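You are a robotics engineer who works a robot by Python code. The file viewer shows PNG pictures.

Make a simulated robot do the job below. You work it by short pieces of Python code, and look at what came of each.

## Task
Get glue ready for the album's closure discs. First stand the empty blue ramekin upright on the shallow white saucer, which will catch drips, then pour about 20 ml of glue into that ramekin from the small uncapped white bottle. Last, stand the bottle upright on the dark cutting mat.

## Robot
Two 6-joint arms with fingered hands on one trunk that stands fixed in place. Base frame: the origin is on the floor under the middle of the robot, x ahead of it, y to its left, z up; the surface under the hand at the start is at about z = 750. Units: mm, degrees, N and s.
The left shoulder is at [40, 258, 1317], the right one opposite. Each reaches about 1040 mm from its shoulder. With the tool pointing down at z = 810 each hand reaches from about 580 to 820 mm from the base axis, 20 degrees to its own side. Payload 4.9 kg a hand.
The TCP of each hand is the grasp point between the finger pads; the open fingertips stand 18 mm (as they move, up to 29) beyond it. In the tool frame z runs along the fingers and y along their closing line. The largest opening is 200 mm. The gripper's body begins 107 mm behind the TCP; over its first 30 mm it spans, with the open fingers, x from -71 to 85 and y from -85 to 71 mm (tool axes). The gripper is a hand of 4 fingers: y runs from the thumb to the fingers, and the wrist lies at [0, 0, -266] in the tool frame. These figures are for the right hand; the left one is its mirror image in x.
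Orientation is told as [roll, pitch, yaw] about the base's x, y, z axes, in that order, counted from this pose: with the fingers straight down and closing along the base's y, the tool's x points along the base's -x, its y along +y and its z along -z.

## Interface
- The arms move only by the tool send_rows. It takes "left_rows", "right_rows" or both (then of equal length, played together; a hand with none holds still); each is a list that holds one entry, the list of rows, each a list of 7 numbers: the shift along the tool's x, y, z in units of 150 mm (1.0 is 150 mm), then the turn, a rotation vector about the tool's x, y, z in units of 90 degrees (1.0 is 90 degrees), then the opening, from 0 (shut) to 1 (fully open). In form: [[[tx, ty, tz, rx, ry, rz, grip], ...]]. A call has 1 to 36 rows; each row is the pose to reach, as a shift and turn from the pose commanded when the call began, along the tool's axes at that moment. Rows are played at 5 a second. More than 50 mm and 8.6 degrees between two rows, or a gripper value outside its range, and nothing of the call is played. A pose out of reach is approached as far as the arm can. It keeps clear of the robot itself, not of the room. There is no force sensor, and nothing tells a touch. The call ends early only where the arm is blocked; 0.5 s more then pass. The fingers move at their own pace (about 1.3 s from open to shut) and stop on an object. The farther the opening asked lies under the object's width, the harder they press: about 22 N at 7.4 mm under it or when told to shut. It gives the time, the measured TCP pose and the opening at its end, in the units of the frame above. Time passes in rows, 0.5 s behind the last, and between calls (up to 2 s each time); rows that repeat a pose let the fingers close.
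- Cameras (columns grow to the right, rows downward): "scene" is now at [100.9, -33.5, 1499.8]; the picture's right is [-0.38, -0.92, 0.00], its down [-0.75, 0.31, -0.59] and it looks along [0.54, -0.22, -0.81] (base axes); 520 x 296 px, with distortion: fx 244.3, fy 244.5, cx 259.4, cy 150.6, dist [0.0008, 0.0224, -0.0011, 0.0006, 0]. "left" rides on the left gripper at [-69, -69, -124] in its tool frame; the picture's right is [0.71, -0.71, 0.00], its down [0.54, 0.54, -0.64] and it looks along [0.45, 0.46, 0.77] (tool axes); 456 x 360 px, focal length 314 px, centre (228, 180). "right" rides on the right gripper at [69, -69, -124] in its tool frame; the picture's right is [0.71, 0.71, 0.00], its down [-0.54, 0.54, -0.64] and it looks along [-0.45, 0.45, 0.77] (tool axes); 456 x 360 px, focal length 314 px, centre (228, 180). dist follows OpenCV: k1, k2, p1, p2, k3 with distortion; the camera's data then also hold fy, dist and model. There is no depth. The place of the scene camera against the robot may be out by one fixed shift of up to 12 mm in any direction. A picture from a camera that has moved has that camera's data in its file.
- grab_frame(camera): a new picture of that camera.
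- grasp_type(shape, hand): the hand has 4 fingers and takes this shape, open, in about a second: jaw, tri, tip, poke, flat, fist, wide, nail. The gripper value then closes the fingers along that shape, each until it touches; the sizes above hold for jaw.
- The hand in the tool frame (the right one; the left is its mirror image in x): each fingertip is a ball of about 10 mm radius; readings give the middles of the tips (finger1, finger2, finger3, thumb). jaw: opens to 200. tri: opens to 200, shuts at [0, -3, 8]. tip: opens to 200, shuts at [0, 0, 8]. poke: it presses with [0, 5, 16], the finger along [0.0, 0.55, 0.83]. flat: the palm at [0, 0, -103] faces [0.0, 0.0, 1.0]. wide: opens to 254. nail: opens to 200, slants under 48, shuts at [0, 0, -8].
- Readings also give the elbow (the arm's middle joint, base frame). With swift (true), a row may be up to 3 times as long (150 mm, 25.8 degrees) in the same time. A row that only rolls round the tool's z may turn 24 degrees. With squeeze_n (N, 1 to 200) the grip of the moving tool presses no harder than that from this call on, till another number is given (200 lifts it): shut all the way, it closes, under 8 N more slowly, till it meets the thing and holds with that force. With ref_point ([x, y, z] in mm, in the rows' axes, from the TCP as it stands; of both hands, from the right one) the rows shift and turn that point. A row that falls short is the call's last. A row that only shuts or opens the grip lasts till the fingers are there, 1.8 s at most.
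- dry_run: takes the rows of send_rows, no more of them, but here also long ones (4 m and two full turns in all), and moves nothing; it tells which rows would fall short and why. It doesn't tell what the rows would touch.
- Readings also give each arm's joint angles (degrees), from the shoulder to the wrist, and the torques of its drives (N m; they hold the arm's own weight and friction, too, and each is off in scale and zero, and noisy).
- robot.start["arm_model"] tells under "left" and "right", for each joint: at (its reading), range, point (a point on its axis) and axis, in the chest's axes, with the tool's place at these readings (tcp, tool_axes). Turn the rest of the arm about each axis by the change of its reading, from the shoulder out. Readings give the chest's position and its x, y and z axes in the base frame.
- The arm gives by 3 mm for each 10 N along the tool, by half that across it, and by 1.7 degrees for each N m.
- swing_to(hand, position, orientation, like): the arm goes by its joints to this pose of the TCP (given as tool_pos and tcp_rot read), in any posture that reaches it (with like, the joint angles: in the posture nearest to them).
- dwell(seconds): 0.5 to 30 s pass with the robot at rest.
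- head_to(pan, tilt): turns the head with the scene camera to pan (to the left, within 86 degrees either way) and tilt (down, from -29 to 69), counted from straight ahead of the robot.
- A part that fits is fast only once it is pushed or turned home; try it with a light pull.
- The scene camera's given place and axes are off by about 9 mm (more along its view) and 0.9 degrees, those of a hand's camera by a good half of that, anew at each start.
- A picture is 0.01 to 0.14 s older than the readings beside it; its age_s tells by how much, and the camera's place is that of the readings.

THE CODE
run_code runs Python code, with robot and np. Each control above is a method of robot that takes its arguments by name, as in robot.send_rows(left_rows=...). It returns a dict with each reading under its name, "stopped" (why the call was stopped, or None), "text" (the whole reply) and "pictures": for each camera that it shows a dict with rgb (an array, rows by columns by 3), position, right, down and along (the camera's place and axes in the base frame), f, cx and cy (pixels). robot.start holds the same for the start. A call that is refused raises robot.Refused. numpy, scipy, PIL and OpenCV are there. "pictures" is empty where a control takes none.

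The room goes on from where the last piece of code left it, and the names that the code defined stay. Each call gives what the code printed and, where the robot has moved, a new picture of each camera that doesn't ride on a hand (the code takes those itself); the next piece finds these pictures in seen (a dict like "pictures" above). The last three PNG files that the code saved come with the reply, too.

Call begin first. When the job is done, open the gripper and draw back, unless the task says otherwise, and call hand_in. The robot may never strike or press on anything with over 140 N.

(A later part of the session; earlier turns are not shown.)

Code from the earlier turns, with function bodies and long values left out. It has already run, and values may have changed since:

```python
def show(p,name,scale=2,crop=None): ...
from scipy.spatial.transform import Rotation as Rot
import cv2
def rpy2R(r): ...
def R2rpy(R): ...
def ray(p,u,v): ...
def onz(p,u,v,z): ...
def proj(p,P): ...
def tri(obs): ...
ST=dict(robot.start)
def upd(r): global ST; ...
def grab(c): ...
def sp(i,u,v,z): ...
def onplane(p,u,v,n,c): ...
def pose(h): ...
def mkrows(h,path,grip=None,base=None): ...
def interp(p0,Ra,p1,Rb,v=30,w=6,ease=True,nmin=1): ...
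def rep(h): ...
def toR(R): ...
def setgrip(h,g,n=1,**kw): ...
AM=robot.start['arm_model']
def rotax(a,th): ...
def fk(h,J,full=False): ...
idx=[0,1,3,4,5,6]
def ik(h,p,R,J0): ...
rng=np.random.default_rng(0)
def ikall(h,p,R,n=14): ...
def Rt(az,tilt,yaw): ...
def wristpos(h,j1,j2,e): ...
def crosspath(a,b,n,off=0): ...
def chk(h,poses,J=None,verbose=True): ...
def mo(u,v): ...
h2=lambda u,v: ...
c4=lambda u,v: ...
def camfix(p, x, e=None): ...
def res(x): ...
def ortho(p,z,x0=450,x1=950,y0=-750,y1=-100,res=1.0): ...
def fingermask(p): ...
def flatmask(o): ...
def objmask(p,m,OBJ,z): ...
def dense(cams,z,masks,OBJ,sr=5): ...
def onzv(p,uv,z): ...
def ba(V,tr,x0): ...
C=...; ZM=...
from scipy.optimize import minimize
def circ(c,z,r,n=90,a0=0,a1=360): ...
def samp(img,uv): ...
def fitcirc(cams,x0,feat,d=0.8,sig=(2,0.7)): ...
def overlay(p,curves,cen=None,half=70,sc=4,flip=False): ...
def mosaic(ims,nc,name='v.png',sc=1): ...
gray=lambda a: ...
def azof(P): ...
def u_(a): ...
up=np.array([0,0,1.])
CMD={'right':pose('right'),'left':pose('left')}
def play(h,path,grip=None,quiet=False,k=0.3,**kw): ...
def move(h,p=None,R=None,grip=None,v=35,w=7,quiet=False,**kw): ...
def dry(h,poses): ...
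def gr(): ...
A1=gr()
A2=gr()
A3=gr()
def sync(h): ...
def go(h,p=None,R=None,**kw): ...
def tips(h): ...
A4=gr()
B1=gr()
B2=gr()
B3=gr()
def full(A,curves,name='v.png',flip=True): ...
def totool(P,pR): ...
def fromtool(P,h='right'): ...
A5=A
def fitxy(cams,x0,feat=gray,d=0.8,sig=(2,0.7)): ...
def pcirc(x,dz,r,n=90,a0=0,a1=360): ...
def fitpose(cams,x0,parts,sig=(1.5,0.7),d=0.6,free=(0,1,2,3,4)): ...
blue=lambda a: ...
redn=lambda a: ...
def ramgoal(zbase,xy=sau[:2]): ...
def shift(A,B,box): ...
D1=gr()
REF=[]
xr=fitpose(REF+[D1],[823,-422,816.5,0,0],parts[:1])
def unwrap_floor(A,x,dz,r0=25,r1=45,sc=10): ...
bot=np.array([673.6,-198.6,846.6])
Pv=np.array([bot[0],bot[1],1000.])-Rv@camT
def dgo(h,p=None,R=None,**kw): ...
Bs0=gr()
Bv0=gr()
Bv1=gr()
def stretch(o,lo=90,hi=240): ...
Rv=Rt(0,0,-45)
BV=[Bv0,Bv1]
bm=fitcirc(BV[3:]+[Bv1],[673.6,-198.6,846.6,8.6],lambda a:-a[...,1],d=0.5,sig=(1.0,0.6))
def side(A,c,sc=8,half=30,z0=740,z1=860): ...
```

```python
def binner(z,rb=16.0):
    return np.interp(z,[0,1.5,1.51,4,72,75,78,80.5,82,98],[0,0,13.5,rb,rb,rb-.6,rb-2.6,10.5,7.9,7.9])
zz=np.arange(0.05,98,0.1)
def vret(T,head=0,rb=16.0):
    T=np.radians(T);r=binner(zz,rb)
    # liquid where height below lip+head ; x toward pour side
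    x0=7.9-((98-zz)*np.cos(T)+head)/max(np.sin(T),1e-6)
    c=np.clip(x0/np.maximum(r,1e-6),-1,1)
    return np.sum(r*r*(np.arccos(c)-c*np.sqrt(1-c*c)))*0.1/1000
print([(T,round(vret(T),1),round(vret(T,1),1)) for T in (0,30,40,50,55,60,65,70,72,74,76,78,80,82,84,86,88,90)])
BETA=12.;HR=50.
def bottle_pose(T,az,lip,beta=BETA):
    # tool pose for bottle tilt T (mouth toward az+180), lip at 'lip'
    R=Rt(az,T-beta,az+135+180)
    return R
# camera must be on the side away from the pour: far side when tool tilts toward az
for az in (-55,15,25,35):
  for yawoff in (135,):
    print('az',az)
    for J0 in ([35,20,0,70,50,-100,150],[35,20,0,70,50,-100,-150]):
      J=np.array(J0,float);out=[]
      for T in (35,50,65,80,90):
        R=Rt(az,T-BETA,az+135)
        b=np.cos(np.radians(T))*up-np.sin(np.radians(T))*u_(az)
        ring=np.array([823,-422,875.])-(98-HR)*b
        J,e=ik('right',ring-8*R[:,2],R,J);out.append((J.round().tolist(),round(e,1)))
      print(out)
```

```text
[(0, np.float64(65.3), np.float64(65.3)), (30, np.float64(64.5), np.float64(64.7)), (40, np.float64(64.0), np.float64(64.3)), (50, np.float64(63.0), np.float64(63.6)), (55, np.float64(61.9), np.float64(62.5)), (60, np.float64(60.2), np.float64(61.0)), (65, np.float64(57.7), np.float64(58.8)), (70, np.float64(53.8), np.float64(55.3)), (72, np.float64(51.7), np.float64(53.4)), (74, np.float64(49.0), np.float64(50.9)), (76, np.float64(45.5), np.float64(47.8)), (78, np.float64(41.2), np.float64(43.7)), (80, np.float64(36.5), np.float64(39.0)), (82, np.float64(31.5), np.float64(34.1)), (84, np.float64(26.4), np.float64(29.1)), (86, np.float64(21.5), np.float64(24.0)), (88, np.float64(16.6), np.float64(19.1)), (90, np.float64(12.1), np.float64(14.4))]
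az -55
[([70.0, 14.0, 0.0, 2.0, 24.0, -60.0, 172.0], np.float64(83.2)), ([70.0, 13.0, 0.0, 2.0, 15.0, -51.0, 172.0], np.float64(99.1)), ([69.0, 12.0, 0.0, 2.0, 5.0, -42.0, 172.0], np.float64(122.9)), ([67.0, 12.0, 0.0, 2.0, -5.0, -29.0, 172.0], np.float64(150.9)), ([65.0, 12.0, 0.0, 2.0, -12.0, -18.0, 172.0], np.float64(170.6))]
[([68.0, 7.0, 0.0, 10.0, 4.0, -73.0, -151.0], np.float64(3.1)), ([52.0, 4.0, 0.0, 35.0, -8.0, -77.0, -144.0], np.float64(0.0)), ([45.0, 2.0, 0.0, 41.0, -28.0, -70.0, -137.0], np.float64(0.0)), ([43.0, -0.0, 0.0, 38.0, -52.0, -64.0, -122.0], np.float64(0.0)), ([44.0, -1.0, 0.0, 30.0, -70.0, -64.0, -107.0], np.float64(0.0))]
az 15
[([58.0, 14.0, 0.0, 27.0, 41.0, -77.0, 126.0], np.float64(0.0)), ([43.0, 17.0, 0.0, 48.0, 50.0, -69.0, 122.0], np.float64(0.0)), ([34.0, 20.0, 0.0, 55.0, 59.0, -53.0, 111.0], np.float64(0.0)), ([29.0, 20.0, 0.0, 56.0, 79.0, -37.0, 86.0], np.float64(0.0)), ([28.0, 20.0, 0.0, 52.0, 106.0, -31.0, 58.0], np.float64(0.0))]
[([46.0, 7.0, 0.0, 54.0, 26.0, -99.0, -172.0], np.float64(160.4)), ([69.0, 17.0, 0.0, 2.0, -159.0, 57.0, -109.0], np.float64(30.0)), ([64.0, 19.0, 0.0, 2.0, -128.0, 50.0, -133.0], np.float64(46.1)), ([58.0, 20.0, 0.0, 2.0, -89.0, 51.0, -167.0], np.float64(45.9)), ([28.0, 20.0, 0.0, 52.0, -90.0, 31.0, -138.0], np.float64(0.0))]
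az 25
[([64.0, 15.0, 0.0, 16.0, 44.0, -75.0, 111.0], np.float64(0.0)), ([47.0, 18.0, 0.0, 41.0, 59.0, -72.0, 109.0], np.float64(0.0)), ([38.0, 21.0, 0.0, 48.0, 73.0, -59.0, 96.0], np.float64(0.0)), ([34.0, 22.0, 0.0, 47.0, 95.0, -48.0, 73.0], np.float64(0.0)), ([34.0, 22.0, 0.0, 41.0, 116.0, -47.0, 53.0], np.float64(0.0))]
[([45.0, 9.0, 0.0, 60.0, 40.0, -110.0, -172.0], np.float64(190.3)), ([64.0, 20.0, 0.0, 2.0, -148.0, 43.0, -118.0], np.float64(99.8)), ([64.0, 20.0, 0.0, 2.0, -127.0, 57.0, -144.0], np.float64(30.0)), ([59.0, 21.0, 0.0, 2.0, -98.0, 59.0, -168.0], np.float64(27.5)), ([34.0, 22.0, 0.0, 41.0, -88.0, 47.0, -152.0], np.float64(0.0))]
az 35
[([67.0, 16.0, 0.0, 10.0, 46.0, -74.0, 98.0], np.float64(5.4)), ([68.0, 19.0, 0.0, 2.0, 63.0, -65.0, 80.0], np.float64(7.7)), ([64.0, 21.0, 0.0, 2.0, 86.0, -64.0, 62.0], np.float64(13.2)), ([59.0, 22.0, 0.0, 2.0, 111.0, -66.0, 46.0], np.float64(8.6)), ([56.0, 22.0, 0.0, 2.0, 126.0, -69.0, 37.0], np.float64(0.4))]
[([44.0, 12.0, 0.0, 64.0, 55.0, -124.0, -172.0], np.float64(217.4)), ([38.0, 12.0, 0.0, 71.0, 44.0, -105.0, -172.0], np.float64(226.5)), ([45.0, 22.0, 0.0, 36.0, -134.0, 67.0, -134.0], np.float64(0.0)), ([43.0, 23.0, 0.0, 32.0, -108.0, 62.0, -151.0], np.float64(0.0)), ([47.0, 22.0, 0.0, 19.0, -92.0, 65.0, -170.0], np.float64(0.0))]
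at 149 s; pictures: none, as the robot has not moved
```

```python
Rb=Rt(0,BETA,-45)
ringb=np.array([bm[0],bm[1]-0.5,ZM+HR]);Gb=ringb-8*Rb[:,2]
dgo('right',Gb+85*up,Rb,grip=0.36)
setgrip('right',0.36,3)
dgo('right',Gb+45*up,Rb,v=12)
A=gr();print(tips('right'))
def botcurves(x):
    return [pcirc(x,0,7.9,16),pcirc(x,-26,16.9,24),pcirc(x,-96,16.9,24)]
full(A,botcurves(np.r_[bm[:3],0,0])+[tips('right')])
```

```text
right t 150.5 pos [673.8, -199.0, 894.1] rot [8.5, -8.2, -45.6] w 142.5 J [28.8, -7.9, 0.0, 87.2, 40.3, -131.4, 3.4] elbow [246.1, -206.4, 1010.0] stop None
   resid [ 1.4  0.1 -1.5] [0.1 0.2 0. ]
right t 153.1 pos [671.4, -199.3, 854.7] rot [8.5, -8.2, -45.6] w 72.2 J [26.6, -7.6, 0.0, 84.6, 35.7, -123.6, -1.2] elbow [231.9, -209.9, 1000.0] stop None
   resid [-1.  -0.2 -0.9] [0.1 0.2 0. ]
[[ 641.  -166.5  841. ]
 [ 703.4 -167.7  853. ]
 [ 704.  -231.5  853.1]
 [ 641.5 -230.8  840.8]]
at 153 s; pictures: scene, v.png
```

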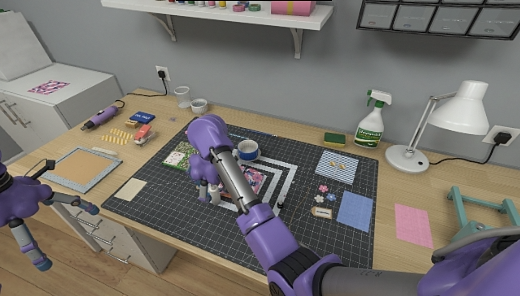

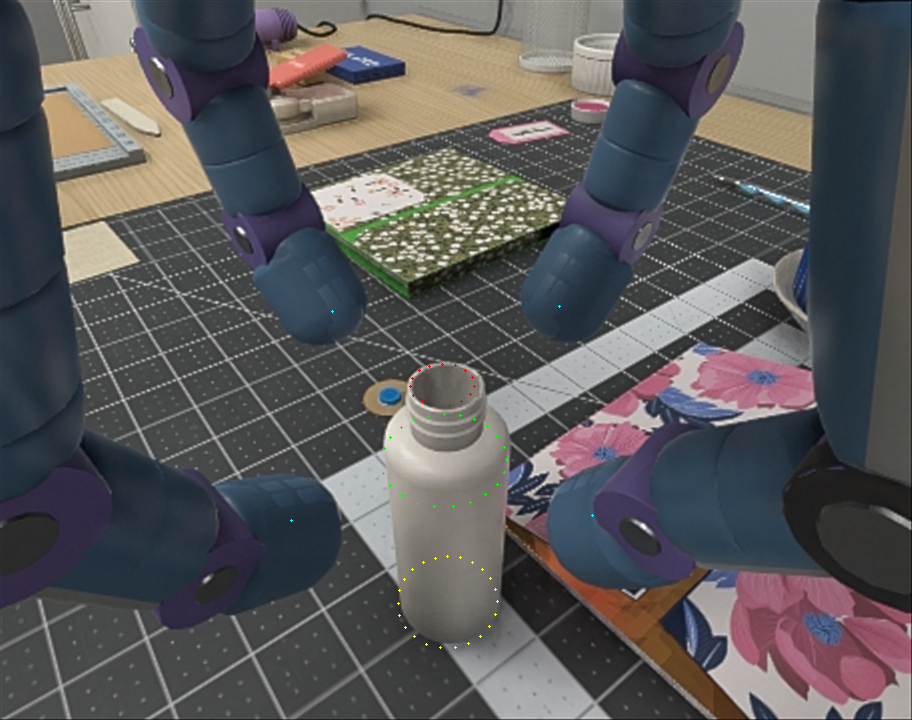

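```python
Gb=Gb+np.array([0.5,-0.5,0])
dgo('right',Gb,Rb,v=10)
setgrip('right',0.25,4)
A=gr();print(tips('right'),tips('right').mean(0))
full(A,botcurves(np.r_[bm[:3],0,0])+[tips('right')])
```

```text
right t 154.9 pos [671.5, -201.6, 810.9] rot [8.5, -8.6, -45.6] w 72.2 J [24.7, -7.1, 0.0, 81.0, 30.9, -114.7, -5.9] elbow [222.8, -212.1, 992.7] stop None
   resid [-1.4 -2.   0.3] [-0.1 -0.1  0. ]
[[ 649.4 -177.5  798.7]
 [ 697.7 -177.   809.2]
 [ 697.4 -225.9  807.9]
 [ 649.8 -226.9  798. ]] [ 673.6 -201.8  803.4]
at 157 s; pictures: scene, v.png
```

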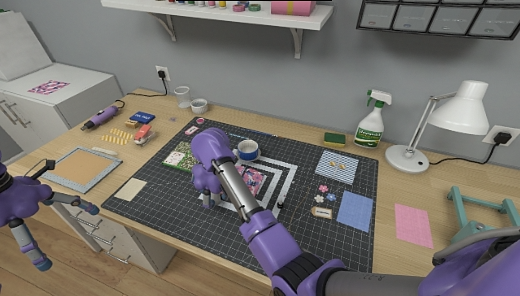

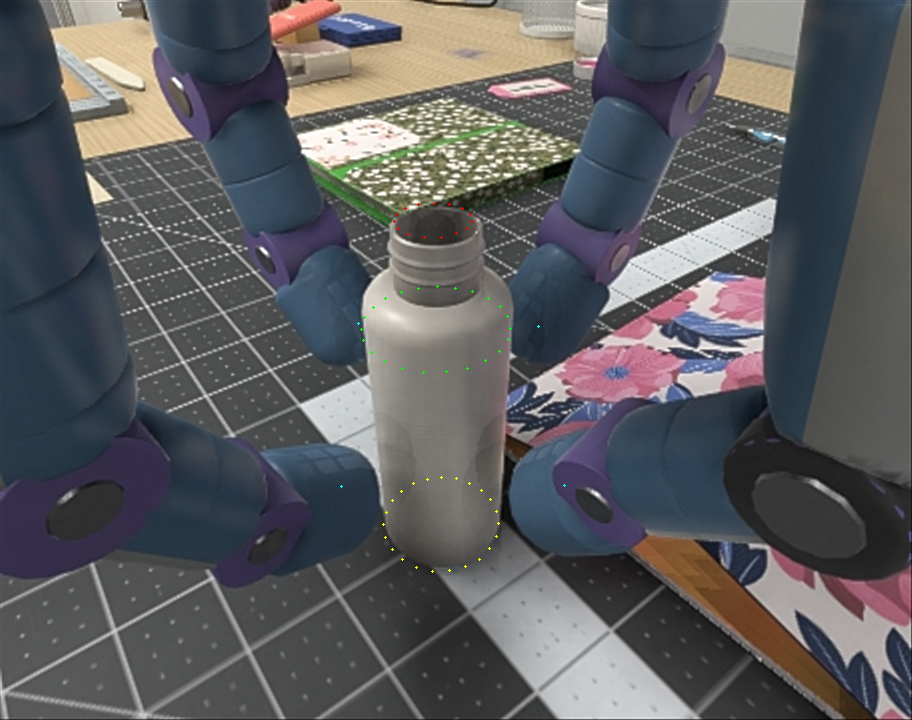

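```python
Gb=Gb+np.array([0.3,1.3,0])
go('right',Gb,Rb,v=3,k=0)
Apre=gr()
setgrip('right',0.0,1,squeeze_n=5);setgrip('right',0.0,3);rep('right');print(ST['right_fingertips'])
setgrip('right',0.0,4,squeeze_n=10);rep('right');print(ST['right_fingertips'])
A=gr();print(tips('right'),tips('right').mean(0))
full(A,botcurves(np.r_[bm[:3],0,0])+[tips('right')])
```

```text
right t 157.3 pos [673.6, -200.0, 811.6] rot [8.6, -8.6, -45.7] w 49.9 J [25.0, -7.3, 0.0, 80.7, 30.6, -114.6, -5.9] elbow [224.5, -210.6, 997.0] stop None
   resid [ 0.4 -1.7  1. ] [-0.1 -0.1 -0.1]
right t 159.4 pos [673.5, -199.9, 811.4] rot [8.5, -8.6, -45.7] w 26.8 J [25.0, -7.3, 0.0, 80.6, 30.7, -114.6, -5.9] elbow [227.5, -210.3, 993.9] stop None
[[23.6, 0.1, 9.3], [0.1, 23.7, 8.3], [-23.2, -0.3, 8.1], [0.2, -24.5, 7.8]]
right t 160.3 pos [673.5, -200.0, 811.4] rot [8.5, -8.6, -45.7] w 26.5 J [25.0, -7.3, 0.0, 80.6, 30.6, -114.6, -5.9] elbow [227.5, -210.3, 993.9] stop None
[[23.2, -0.5, 7.1], [0.0, 22.0, 7.5], [-23.2, -0.3, 8.1], [-0.4, -23.3, 7.7]]
[[ 658.6 -184.   800.9]
 [ 690.3 -184.5  807.3]
 [ 691.  -216.7  806.9]
 [ 659.3 -216.8  800.5]] [ 674.8 -200.5  803.9]
at 160 s; pictures: scene, v.png
```

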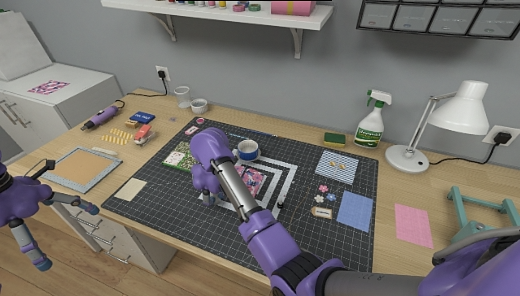

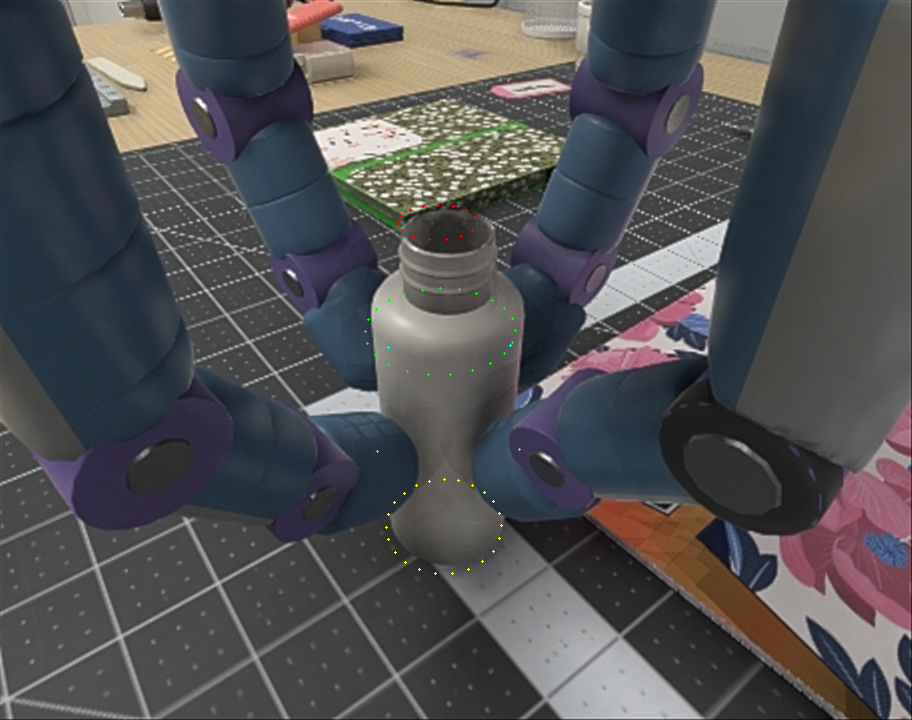

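```python
Agrasp=A
go('right',Gb+15*up,Rb,v=5)
go('right',Gb+70*up+[-15,0,0],Rb,v=15)
A=gr();Ahold=A
print(shift(Agrasp,A,(205,195,255,255)))
show({'rgb':overlay(A,[],cen=fromtool(np.array([0,0,0.])),half=110,sc=5,flip=True)},'v.png',1)
print(proj(A,fromtool(np.array([0,0,0.]))))
```

```text
right t 161.6 pos [674.3, -199.3, 826.4] rot [8.6, -8.6, -45.7] w 26.5 J [25.5, -7.4, 0.0, 82.1, 32.2, -117.5, -4.5] elbow [228.6, -212.5, 998.5] stop None
   resid [ 1.1 -1.   0.8] [-0.1 -0.1 -0.1]
right t 163.2 pos [658.0, -198.9, 881.9] rot [8.6, -8.5, -45.8] w 26.5 J [25.6, -8.6, 0.0, 89.9, 38.3, -129.9, 1.9] elbow [228.0, -200.5, 997.9] stop None
   resid [-0.2 -0.6  1.3] [ 0.  -0.1 -0.2]
[-1.4, -0.83]
[[229.1 174.2]]
at 163 s; pictures: scene, v.png
```

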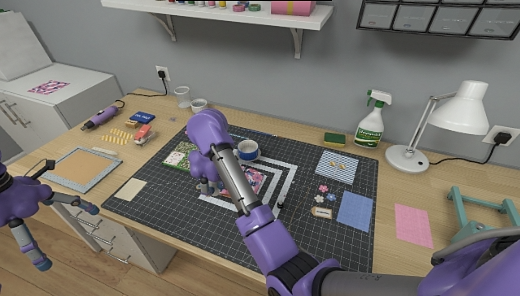

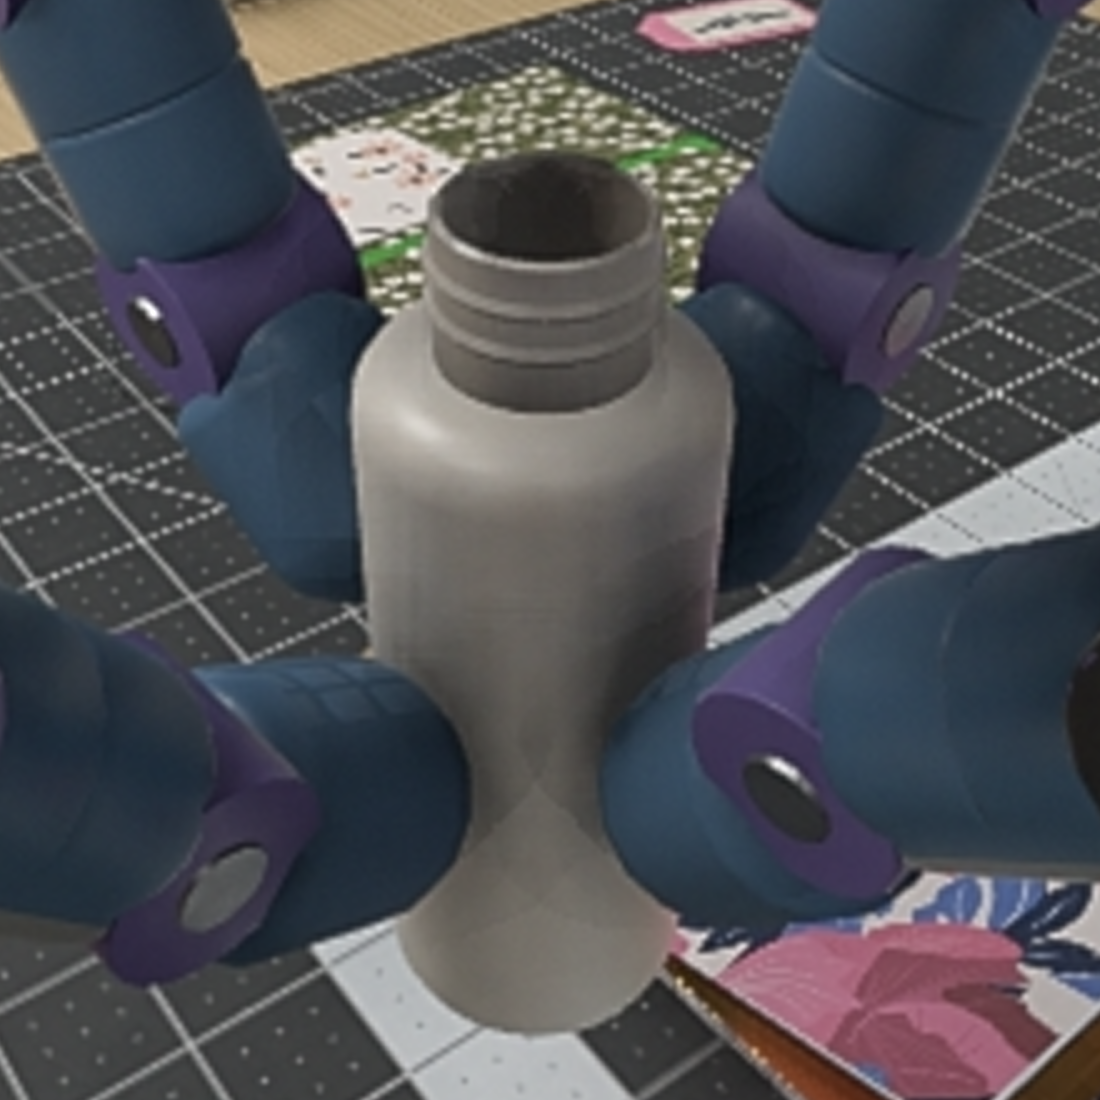

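```python
def frame_b(b):
    e1=np.cross(b,[0,1,0.]) if abs(b[1])<0.9 else np.cross(b,[1,0,0.]);e1/=np.linalg.norm(e1);return e1,np.cross(b,e1)
def bmodel(A,m,b,prm,d):
    # returns list of (inner pts, outer pts, sign)
    v=A['position']-m;v=v-(v@b)*b;v/=np.linalg.norm(v);l=np.cross(b,v)
    def arc(dz,r,a0,a1,n): a=np.radians(np.linspace(a0,a1,n));return m+dz*b+r*(np.outer(np.cos(a),v)+np.outer(np.sin(a),l))
    out=[(arc(0,7.9-d,-120,120,30),arc(0,7.9+d,-120,120,30),-1),
         (arc(prm[0]+d,9-d,-60,60,20),arc(prm[0]-d,9+d,-60,60,20),-1),
         (arc(prm[1]+d,16.5-d,-60,60,25),arc(prm[1]-d,16.5+d,-60,60,25),0)]
    rho=np.linalg.norm((A['position']-m)-((A['position']-m)@b)*b);a=np.degrees(np.arccos(16.9/rho))
    for s in (1,-1):
        out.append((np.vstack([arc(dz,16.9-d,s*a,s*a,1) for dz in np.linspace(-27,-50,20)]),np.vstack([arc(dz,16.9+d,s*a,s*a,1) for dz in np.linspace(-27,-50,20)]),0))
    return out
def bscore(A,g,m,b,prm,d):
    s=0
    for i,o,sg in bmodel(A,m,b,prm,d):
        df=samp(g,proj(A,i))-samp(g,proj(A,o))
        df=np.abs(df) if sg==0 else sg*df
        s+=np.nansum(np.tanh(df/25))
    return s
def bfit(A,m0,b0,prm,fixb=False):
    e1,e2=frame_b(b0);x=np.r_[m0,0,0] if not fixb else np.r_[m0,prm]
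    def un(x):
        if fixb: return x[:3],b0,x[3:]
        b=b0+np.radians(x[3])*e1+np.radians(x[4])*e2;return x[:3],b/np.linalg.norm(b),prm
    for sg in (2,1.2,0.7):
        g=cv2.GaussianBlur(np.asarray(A['rgb'])[...,0].astype(np.float32),(0,0),sg)
        for k in range(3): x=minimize(lambda x:-bscore(A,g,*un(x),0.45*sg),x,method='Nelder-Mead',options=dict(initial_simplex=np.vstack([x,x+0.8*np.eye(5)]))).x
    return un(x)
m0,b0,PRM=bfit(Apre,bm[:3],up,np.array([-15.5,-95.]),True);print(m0,PRM)
outs=[overlay(Apre,[(i+o)/2 for i,o,_ in bmodel(Apre,m0,b0,PRM,0.3)],half=110,sc=4,flip=True)]
for A,mi in [(Apre,m0),(Agrasp,m0+[-2,-1,0]),(Ahold,m0+[-18,0,70])]:
    m,b,_=bfit(A,mi,up,PRM);print(m,np.degrees(b[:2]),'tool',totool(m,(A['tp'],A['tR'])),np.round(b@A['tR'],3).tolist())
outs.append(overlay(A,[(i+o)/2 for i,o,_ in bmodel(A,m,b,PRM,0.3)],half=110,sc=4,flip=True));mosaic(outs,2)
```

```text
[ 674.1 -200.3  848.3] [-13.6 -93. ]
[ 673.6 -200.3  848.6] [-0.2 -0.1] tool [ -5.7   5.2 -36.2] [-0.148, 0.144, -0.979]
[ 673.  -200.6  848.2] [-0.1 -0.5] tool [ -5.6   4.6 -36.1] [-0.153, 0.139, -0.978]
[ 653.5 -198.7  919.7] [-3.8 -0.9] tool [ -2.4   2.6 -37.9] [-0.113, 0.09, -0.989]
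at 163 s; pictures: v.png
```

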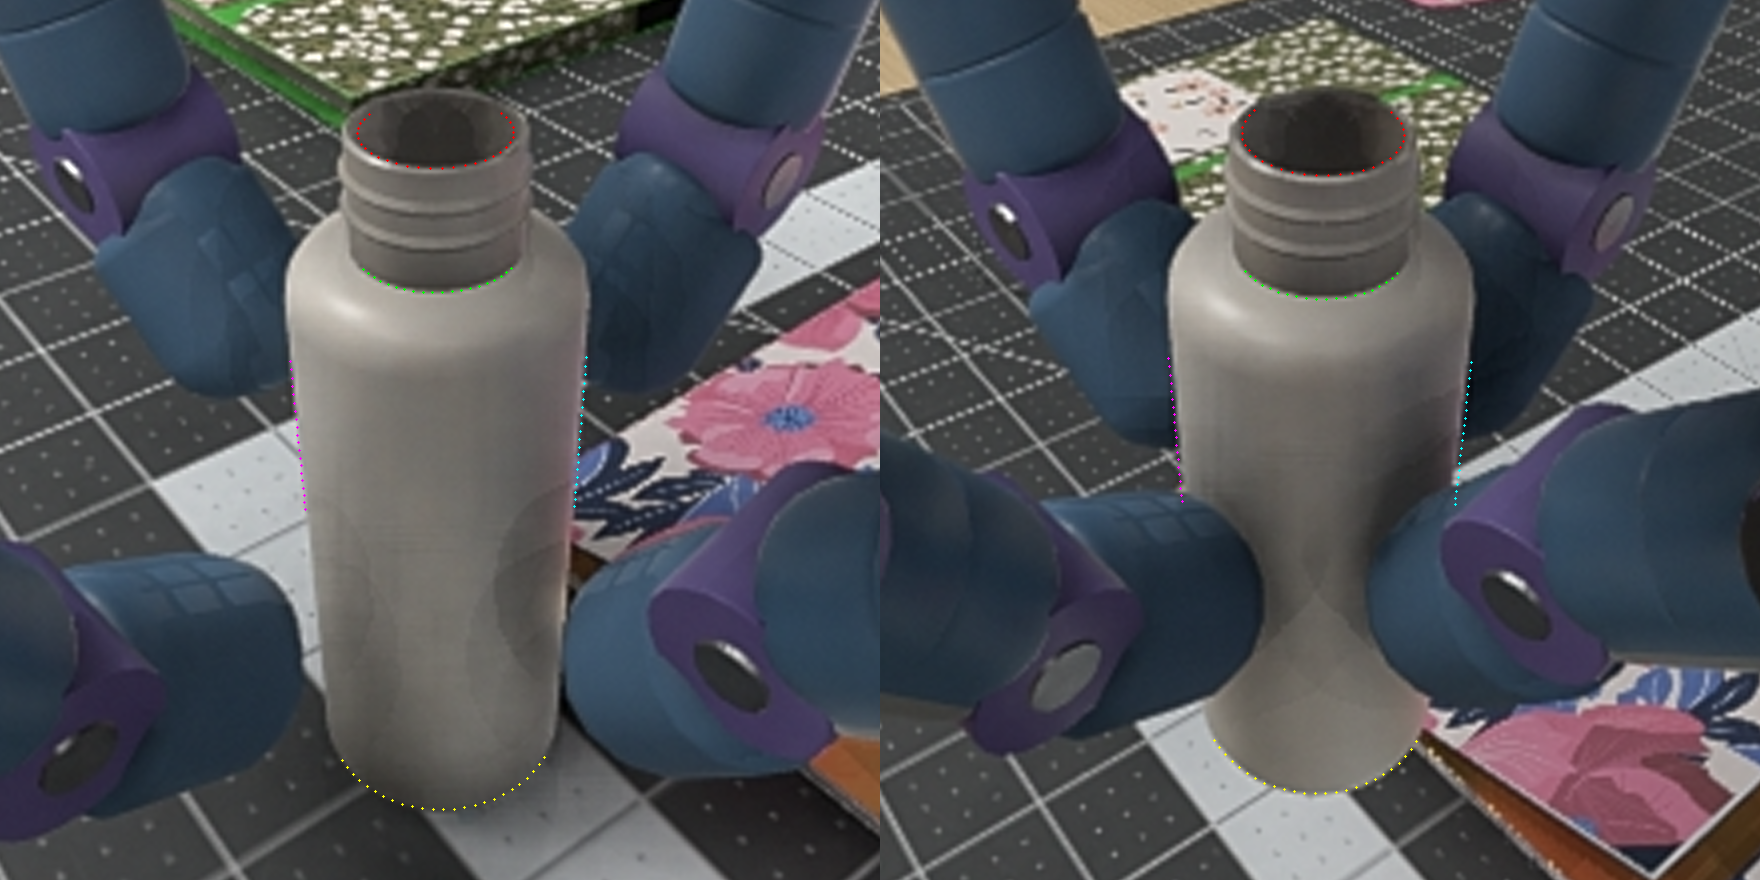

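```python
mT=np.array([-3.0,3.0,-37.6]);bT=np.array([-0.118,0.10,-0.988]);bT/=np.linalg.norm(bT)
AZ=20.
def pourR(T,az=AZ):
    # tool orientation that gives the bottle tilt T, mouth toward az+180
    Rb0=Rt(az,0,az+135);b=Rb0@bT
    ax=np.cross(b,up);Rfix=rotax(ax,np.arcsin(np.linalg.norm(ax)))
    a=np.radians(az);return rotax(np.array([np.sin(a),-np.cos(a),0]),np.radians(T))@Rfix@Rb0
def lipof(R,p):
    b=R@bT;dn=-up+b[2]*b;dn/=np.linalg.norm(dn);return p+R@mT+8.5*dn
def pourpose(T,lip,az=AZ):
    R=pourR(T,az);return np.array(lip,float)-lipof(R,np.zeros(3)),R
def tiltnow(): return np.degrees(np.arccos((pose('right')[1]@bT)[2]))
RC=np.array([823.3,-421.7,816.8])
LIP=np.array([*(RC[:2]-6*u_(AZ)[:2]),0])
seq=[((715,-300,915),Rt(0,14,-100)),((770,-380,905),Rt(10,20,-155)),pourpose(35,LIP+925*up)]+[pourpose(T,LIP+z*up) for T,z in [(50,905),(60,890),(70,880),(80,876),(90,878),(95,882)]]
w,_=chk('right',seq)
for p,R in seq: print(np.round(p),np.degrees(np.arccos((R@bT)[2])).round(1),'base z',(p+R@(mT-98*bT))[2].round())
```

```text
J [  34.8    5.1    0.    81.    50.3 -127.4   54.5] err 0.0 elbow [ 278. -292. 1029.] wrist [ 651. -300. 1173.]
  J [  39.7   14.5    0.    68.3   51.8 -108.5   95. ] err 0.0 elbow [ 296. -351. 1058.] wrist [ 680. -396. 1155.]
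  J [ 53.3  16.7   0.   41.4  50.7 -88.4 126.9] err 0.0 elbow [ 346. -365. 1128.] wrist [ 734. -457. 1137.]
  J [ 41.6  19.8   0.   53.1  59.  -73.2 118.5] err 0.0 elbow [ 297. -385. 1074.] wrist [ 686. -475. 1086.]
  J [ 35.8  21.3   0.   55.6  65.9 -60.6 108.4] err 0.0 elbow [ 270. -393. 1052.] wrist [ 658. -485. 1044.]
  J [ 31.8  22.    0.   55.4  76.9 -49.2  93.9] err 0.0 elbow [ 250. -398. 1038.] wrist [ 636. -493. 1002.]
  J [ 29.5  22.2   0.   52.9  94.9 -41.5  73.6] err 0.0 elbow [ 238. -399. 1031.] wrist [ 619. -499.  962.]
  J [ 29.1  21.7   0.   48.1 119.  -40.4  50. ] err 0.0 elbow [ 237. -396. 1028.] wrist [ 607. -503.  926.]
  J [ 29.6  21.3   0.   45.  131.  -42.7  39.6] err 0.0 elbow [ 240. -394. 1029.] wrist [ 604. -504.  910.]
[ 715 -300  915] 12.2 base z 856.0
[ 770 -380  905] 26.1 base z 852.0
[ 843. -414.  898.] 35.0 base z 850.0
[ 849. -412.  886.] 50.0 base z 849.0
[ 851. -411.  877.] 60.0 base z 848.0
[ 853. -410.  874.] 70.0 base z 854.0
[ 854. -410.  876.] 80.0 base z 867.0
[ 853. -410.  885.] 90.0 base z 886.0
[ 852. -411.  892.] 95.0 base z 899.0
at 163 s; pictures: none, as the robot has not moved
```

```python
for p,R in seq[:3]: dgo('right',p,R,v=20,w=6)
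A=gr();print(tiltnow())
m,b,_=bfit(A,fromtool(mT),A['tR']@bT,PRM);print(m,'tool',totool(m,(A['tp'],A['tR'])),np.round(b@A['tR'],3).tolist())
full(A,[pcirc(xr,0,42.8,40)]+[(i+o)/2 for i,o,_ in bmodel(A,m,b,PRM,0.3)])
# knuckle positions
for uv in [(245,100),(325,275),(640,105),(565,265)]:
    o,d=ray(Agrasp,455-uv[0]/2,359-uv[1]/2);o=totool(o,(Agrasp['tp'],Agrasp['tR']));d=d@Agrasp['tR']
    print([np.round(o-d*o[k]/d[k]) for k in (0,1)])
```

```text
right t 166.3 pos [714.6, -299.4, 915.3] rot [14.0, 2.5, -99.7] w 26.9 J [34.4, 5.0, 0.0, 81.2, 49.8, -126.8, 54.2] elbow [273.5, -289.2, 1030.4] stop None
   resid [-0.4  0.6  0.3] [ 0.1 -0.2 -0. ]
right t 169.6 pos [770.6, -380.3, 905.3] rot [5.4, 19.4, -154.2] w 28.6 J [39.5, 14.5, 0.0, 68.5, 51.6, -108.2, 95.0] elbow [294.1, -353.0, 1057.4] stop None
   resid [ 0.6 -0.3  0.3] [ 0.  -0.1 -0.1]
right t 172.9 pos [843.9, -412.6, 897.3] rot [-19.6, 17.7, 152.2] w 28.7 J [53.0, 16.6, 0.0, 41.7, 50.6, -88.3, 127.0] elbow [344.6, -361.0, 1129.0] stop None
   resid [ 0.7  1.4 -0.7] [ 0.  -0.   0.1]
35.03201843847942
[ 820.6 -419.   930.1] tool [ -6.8   3.2 -40. ] [-0.113, 0.084, -0.99]
[array([  0.,  65., -45.]), array([ 32.,   0., -80.])]
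[array([ 0., 46., -3.]), array([ 27.,   0., -49.])]
[array([  0., -33., -80.]), array([-65.,   0., -43.])]
[array([  0., -27., -51.]), array([-44.,   0.,  -6.])]
at 173 s; pictures: scene, v.png
```

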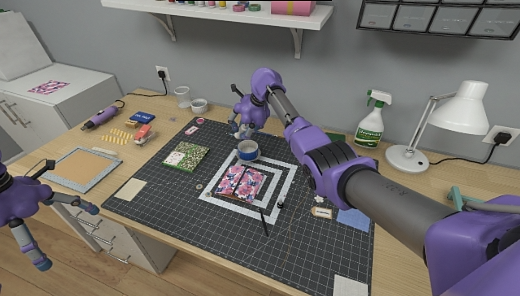

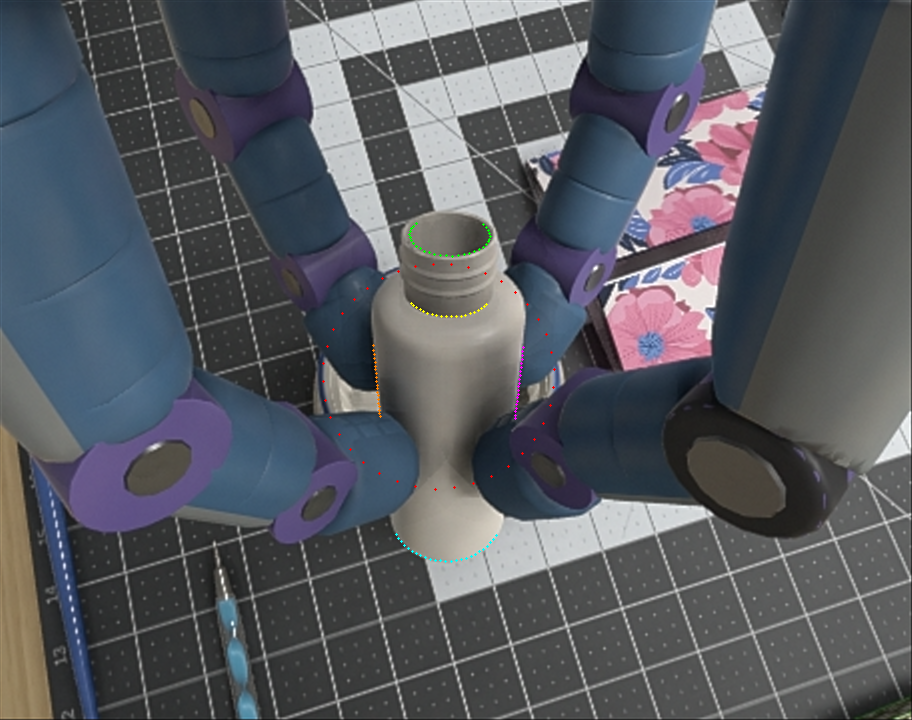

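```python
# mean camera-in-tool transform (right)
allv=C+[A1,A2,A3,A4,B1,B2,B3,A5,D1]+REF+BV
cpos=np.array([totool(p['position'],(p['tp'],p['tR'])) for p in allv]);print(cpos.mean(0),cpos.std(0))
cM=Rot.from_matrix(np.array([p['tR'].T@np.array([p['right'],p['down'],p['along']]).T for p in allv])).mean().as_matrix();cP=cpos.mean(0)
def intool(A):
    q=dict(A);q.update(position=cP,right=cM[:,0],down=cM[:,1],along=cM[:,2]);return q
for AA in (Apre,Agrasp,Ahold,A):
    m,b,_=bfit(intool(AA),mT if AA is not Apre else np.array([-5.7,5.2,-36.2]),bT,PRM);print(m,np.round(b,3).tolist(),np.degrees(np.arccos(-b[2])).round(1))
camL=np.array([-69,-69,-124.]);ML=np.array([[0.7071,-0.7071,0],[0.541,0.5418,-0.6433],[0.4546,0.4551,0.7656]]).T
TGT=np.array([823,-422,805.])
def leftinfo(J):
    P,R,pts=fk('left',J,True);c=P+R@camL;M=R@ML;d=TGT-c;q=M.T@d
    uv=np.array([228+314.5*q[0]/q[2],180+314.5*q[1]/q[2]])
    el=np.degrees(np.arctan2(c[2]-817,np.hypot(d[0],d[1])-41))
    tp=np.array([P+R@np.array(t) for t in [(75,0,8),(-75,0,8),(0,75,8),(0,-75,8),(80,0,-45),(-80,0,-45),(0,80,-45),(0,-80,-45)]])
    return np.linalg.norm(d),uv,el,tp,pts,q[2],P,R
def cost(x):
    J=np.zeros(7);J[idx]=x;D,uv,el,tp,pts,qz,P,R=leftinfo(J)
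    if qz<50: return 1e4-qz
    c=D+3*max(0,abs(uv[0]-228)-15)+3*max(0,85-uv[1])+3*max(0,uv[1]-170)+20*max(0,abs(el-35)-1.5)+5*max(0,835-tp[:,2].min())+5*max(0,920-pts[5][2])
    return c
rg=np.array(AM['left']['range'])[idx];bnd=[(a+4,b-4) for a,b in rg];bnd[1]=(-19,60);bnd[2]=(18,140)
sol=[]
for k in range(12):
    x0=np.array([50,-18,25,rng.uniform(-160,160),rng.uniform(-110,110),rng.uniform(-160,160)])
    s=minimize(cost,x0,method='Powell',bounds=bnd,options=dict(maxfev=2500));s=minimize(cost,s.x,method='Nelder-Mead',bounds=bnd,options=dict(maxfev=1500))
    sol.append((s.fun,s.x))
sol.sort(key=lambda t:t[0])
for f,x in sol[:6]:
    J=np.zeros(7);J[idx]=x;D,uv,el,tp,pts,qz,P,R=leftinfo(J);print(round(f),J,round(D),uv,round(el),P,R2rpy(R),'z',R[:,2].round(2).tolist(),tp[:,2].min().round(),pts[3],pts[5])
```

```text
[  64.6  -67.2 -117.8] [0.9 1.  0.6]
[ -6.5   5.2 -37.3] [-0.148, 0.143, -0.979] 11.9
[ -4.1   2.2 -40.6] [-0.07, 0.056, -0.996] 5.1
[ -4.6   2.1 -39.9] [-0.116, 0.089, -0.989] 8.4
[ -5.2   2.9 -38.8] [-0.114, 0.086, -0.99] 8.2
364 [  49.1  -19.     0.    18.  -114.6   57.4 -168. ] 364 [231.2  85. ] 36 [ 757.1 -234.5  889.2] [-75.3 -43.4  10.3] z [0.34, -0.92, -0.18] 835.0 [ 327.8  136.6 1109.1] [665.6  10.1 938.2]
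370 [ 46.6 -19.    0.   19.6 101.5 -61.1  36.8] 370 [213.  100.2] 34 [ 739.5 -238.6  890.5] [-80.7 -46.7  12.1] z [0.32, -0.94, -0.11] 835.0 [ 318.4  136.6 1096.5] [653.7  11.1 920. ]
370 [ 44.9 -19.    0.   23.7  96.9 -56.3  41.6] 370 [243.  90.] 34 [ 758.7 -228.1  888.6] [-78.3 -44.4  14.8] z [0.39, -0.91, -0.15] 835.0 [ 311.7  136.6 1088.3] [655.6  13.8 927.2]
372 [ 44.  -19.    0.   24.1  99.4 -56.3  39.7] 372 [243.   95.2] 34 [ 756.7 -227.7  888.8] [-80.5 -44.4  17. ] z [0.4, -0.91, -0.12] 835.0 [ 308.3  136.6 1084.2] [650.8  14.  920. ]
374 [ 49.3 -19.    0.   23.2  88.3 -63.4  17.3] 374 [243.   87.6] 36 [ 752.7 -234.7  908.7] [-33.6 -73.2 -39.4] z [0.26, -0.93, -0.24] 835.0 [ 328.6  136.6 1110.2] [682.5  13.5 972.6]
378 [  48.1  -19.     0.    26.4 -127.3   58.1 -106.5] 378 [213.  85.] 34 [ 775.8 -223.2  909.3] [-74.6   3.8  22.1] z [0.35, -0.9, -0.27] 835.0 [ 324.2  136.6 1104.2] [683.8  15.8 979.9]
at 173 s; pictures: none, as the robot has not moved
```

```python
mT=np.array([-5.0,2.7,-39.0]);bT=np.array([-0.115,0.087,-0.99]);bT/=np.linalg.norm(bT)
JL0=np.array(ST['left_joint angles']);JL=np.array([44.8,-19,0,24,97.5,-56.5,41])
sync('left')
wps=[]
for s in np.linspace(0,1,7)[1:]:
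    J=JL0+(JL-JL0)*s;P,R,pts=fk('left',J,True)
    if s<1: P=P+[0,0,25*np.sin(np.pi*s)]
    wps.append((P,R));print(P,R2rpy(R),pts[5])
w,_=chk('left',wps);r=dry('left',wps)
```

```text
[740.9 140.5 873.8] [-17.2  -4.8 -12.1] [ 736.8  222.  1114.2]
[740.5  30.5 876.6] [-32.4 -14.5 -18.5] [ 732.2  183.3 1072.2]
[740.  -63.5 890.2] [-45.8 -25.9 -18. ] [ 721.8  142.5 1032. ]
[ 743.2 -137.6  903.6] [-58.6 -35.8 -10.7] [705.6 100.2 994.3]
[ 750.7 -191.4  906.6] [-70.5 -42.3   1.7] [683.6  57.2 959.6]
[ 759.4 -228.2  892.2] [-79.  -44.9  15.3] [656.1  14.  928.2]
  J [  48.3   -3.2    0.    51.4   57.2 -120.9  123.3] err 0.0 elbow [ 339.  237. 1092.] wrist [ 737.  222. 1127.]
  J [  47.3   -6.5    0.    48.    65.9 -109.8  108.9] err 0.0 elbow [ 334.  216. 1088.] wrist [ 732.  183. 1094.]
  J [ 46.   -9.8   0.   44.5  73.3 -97.5  93.9] err 0.0 elbow [ 327.  195. 1083.] wrist [ 722.  142. 1057.]
  J [ 44.7 -13.1   0.   40.   80.1 -84.1  78. ] err 0.0 elbow [ 318.  174. 1080.] wrist [ 706.  100. 1016.]
  J [ 43.9 -16.2   0.   33.7  87.4 -70.2  60.8] err 0.0 elbow [ 312.  154. 1080.] wrist [684.  57. 972.]
  J [ 44.8 -19.    0.   24.   97.5 -56.5  41. ] err 0.0 elbow [ 311.  137. 1088.] wrist [656.  14. 928.]
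left hand would fall short: row 6 (row 6: the arm would meet the robot's body; short by 32.0 mm and 8.0 degrees; no clear posture reaches the last pose from here)
left fingertips at the last pose, as now bent (base frame): [[838.0, -216.0, 968.0], [830.0, -196.0, 814.0], [687.0, -257.0, 813.0], [694.0, -277.0, 967.0]]
at 175 s; pictures: scene
```

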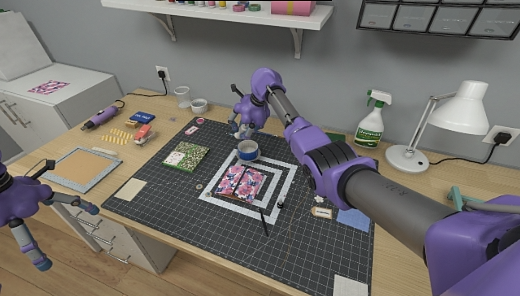

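```python
for j2 in (-17,-16,-15):
    bnd[1]=(j2,60)
    s=minimize(cost,np.array([46,j2+.1,24,97.5,-56.5,41]),method='Nelder-Mead',bounds=bnd,options=dict(maxfev=3000))
    JL=np.zeros(7);JL[idx]=s.x;D,uv,el,tp,pts,qz,PL,RL=leftinfo(JL);print(JL,D,uv,el,PL,R2rpy(RL),tp[:,2].min())
    wps=[]
    for s in np.linspace(0,1,7)[1:]:
        J=JL0+(JL-JL0)*s;P,R,pts=fk('left',J,True)
        if s<1: P=P+[0,0,25*np.sin(np.pi*s)]
        wps.append((P,R))
    r=dry('left',wps)
    if 'every row' in r['text']: break
if 'every row' in r['text']:
    setgrip('left',0.55)
    path=[];p0,Ra=CMD['left']
    for P,R in wps: path+=interp(p0,Ra,P,R,22,5,False);p0,Ra=P,R
    play('left',path)
    L0=grab('left');show(L0,'v.png',2)
```

```text
[ 49.  -17.    0.   18.  100.4 -62.9  40.8] 384.8260629477576 [228.4  85. ] 33.500000000443144 [ 753.6 -214.   892.1] [-78.1 -45.2   9.9] 837.7770831329502
every row is in reach
left fingertips at the last pose, as now bent (base frame): [[832.0, -209.0, 968.0], [827.0, -187.0, 815.0], [680.0, -235.0, 812.0], [685.0, -258.0, 966.0]]
left t 183.6 pos [753.4, -214.2, 892.8] rot [-78.2, -45.0, 10.1] w 110.1 J [49.2, -17.0, 0.0, 17.3, 101.0, -62.9, 40.2] elbow [331.2, 150.5, 1106.5] stop None
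   resid [-0.2 -0.2  0.7] [-0.1  0.2  0.1]
at 184 s; pictures: scene, v.png
```

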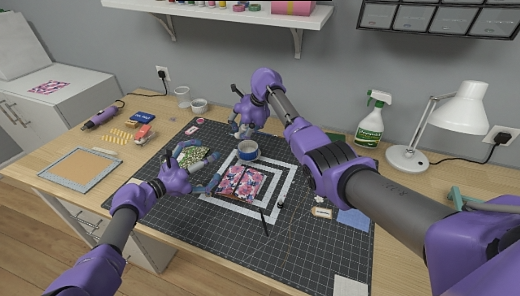

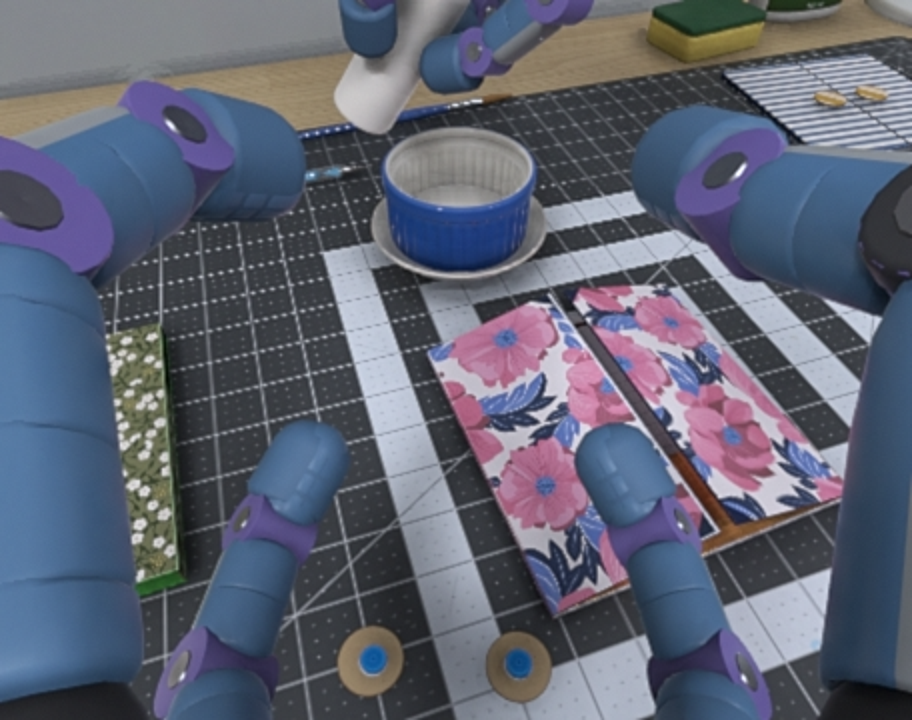

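```python
def avg(c,n=4):
    ps=[grab(c) for i in range(n)];q=dict(ps[-1]);q['rgb']=np.mean([np.asarray(p['rgb'],float) for p in ps],0);q['sd']=np.std([np.asarray(p['rgb'],float) for p in ps],0).mean();return q
L0=avg('left');print(L0['sd'])
def lipz(T): return np.interp(T,[35,50,60,70,80,90,95],[925,905,892,884,882,884,888])
TC=35.
def tiltto(T,w=3.0,hold=0,quiet=True):
    global TC
    n=max(1,int(np.ceil(abs(T-TC)/w)))
    path=[pourpose(t,LIP+lipz(t)*up) for t in np.linspace(TC,T,n+1)[1:]]
    path+=[path[-1]]*hold
    r=play('right',path,quiet=quiet,k=0);TC=T
    if r['stopped']: raise Exception('stopped')
def views(Lp=None,Ap=None):
    Lp=Lp or grab('left');Ap=Ap or gr()
    a=cv2.resize(np.asarray(Lp['rgb']).astype(np.uint8)[0:150,150:310],None,fx=5,fy=5,interpolation=cv2.INTER_CUBIC)
    b=cv2.resize(np.asarray(Ap['rgb']).astype(np.uint8)[::-1,::-1][20:270,110:340],None,fx=3,fy=3,interpolation=cv2.INTER_CUBIC)
    return np.hstack([a,b])
dgo('right',*pourpose(36,LIP+lipz(36)*up),v=5);TC=36
tiltto(50,2,quiet=False);print(tiltnow(),lipof(pose('right')[1],pose('right')[0]))
mosaic([views()],1)
```

```text
2.835798493062709
right t 184.1 pos [845.8, -414.0, 896.1] rot [-21.0, 18.4, 151.7] w 28.7 J [52.6, 17.1, 0.0, 41.8, 51.8, -86.8, 125.8] elbow [342.8, -368.0, 1127.3] stop None
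   resid [-0.2  0.3 -0.6] [-0.   0.2 -0.2]
right t 185.9 pos [850.2, -412.7, 887.0] rot [-32.9, 27.3, 147.0] w 28.7 J [41.6, 20.1, 0.0, 52.7, 60.0, -72.6, 117.8] elbow [294.4, -385.6, 1076.0] stop None
   resid [-1.1 -0.3  1. ] [ 0.1  0.1 -0.2]
49.93811101864931 [ 816.5 -424.   906. ]
at 186 s; pictures: scene, v.png
```

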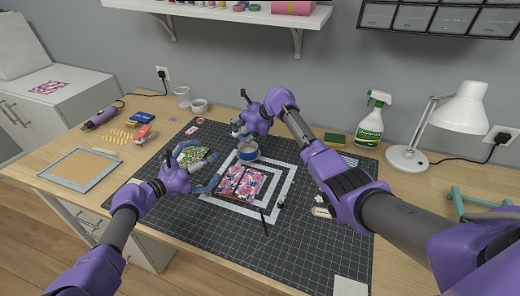

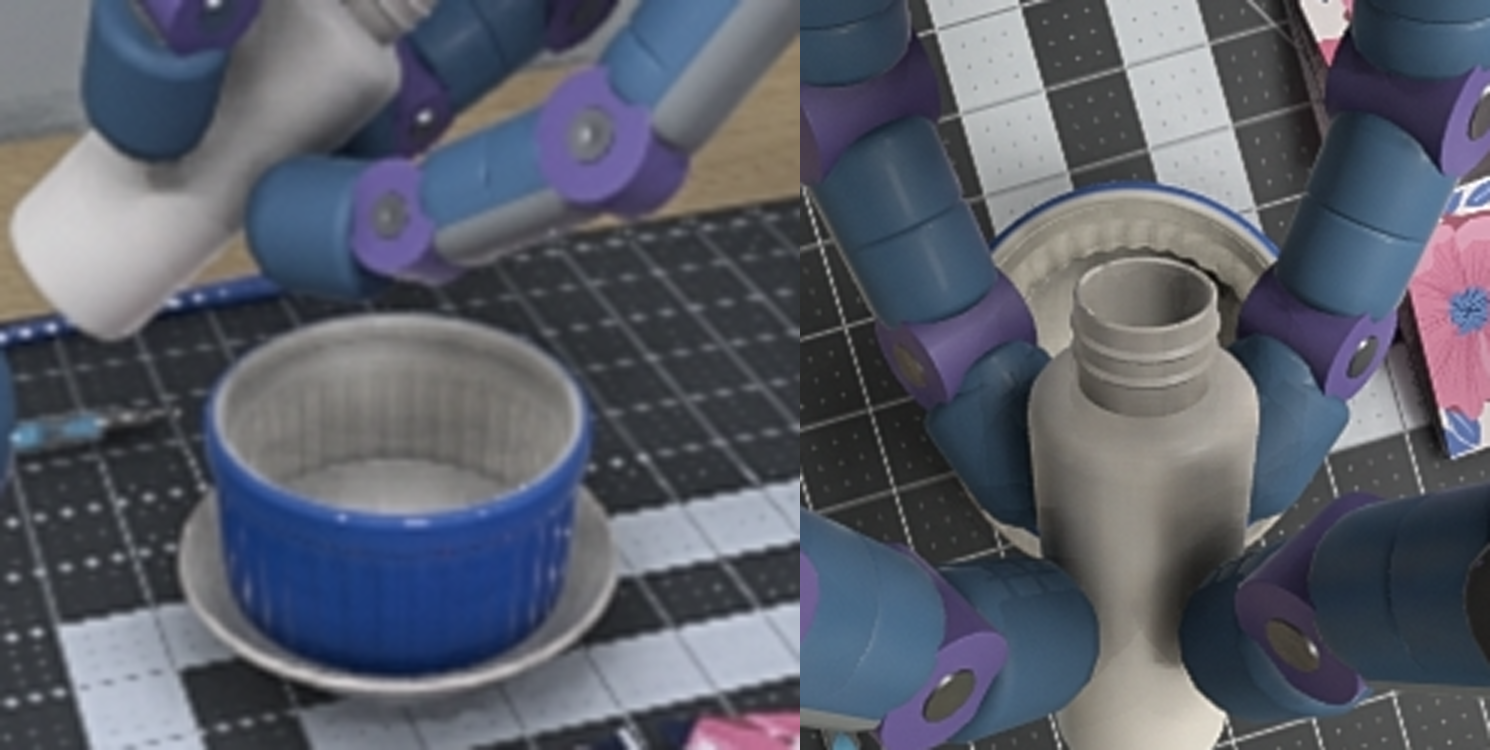

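```python
ims=[]
for T in (58,63):
    tiltto(T,1.5,hold=3);print(T,tiltnow(),lipof(pose('right')[1],pose('right')[0]),ST['clock'])
    ims.append(views())
mosaic(ims,1)
```

```text
58 58.135344009339036 [ 817.6 -423.1  893.8] 190.0
63 62.710859587084585 [ 816.8 -425.4  888.9] 191.9
at 192 s; pictures: scene, v.png
```

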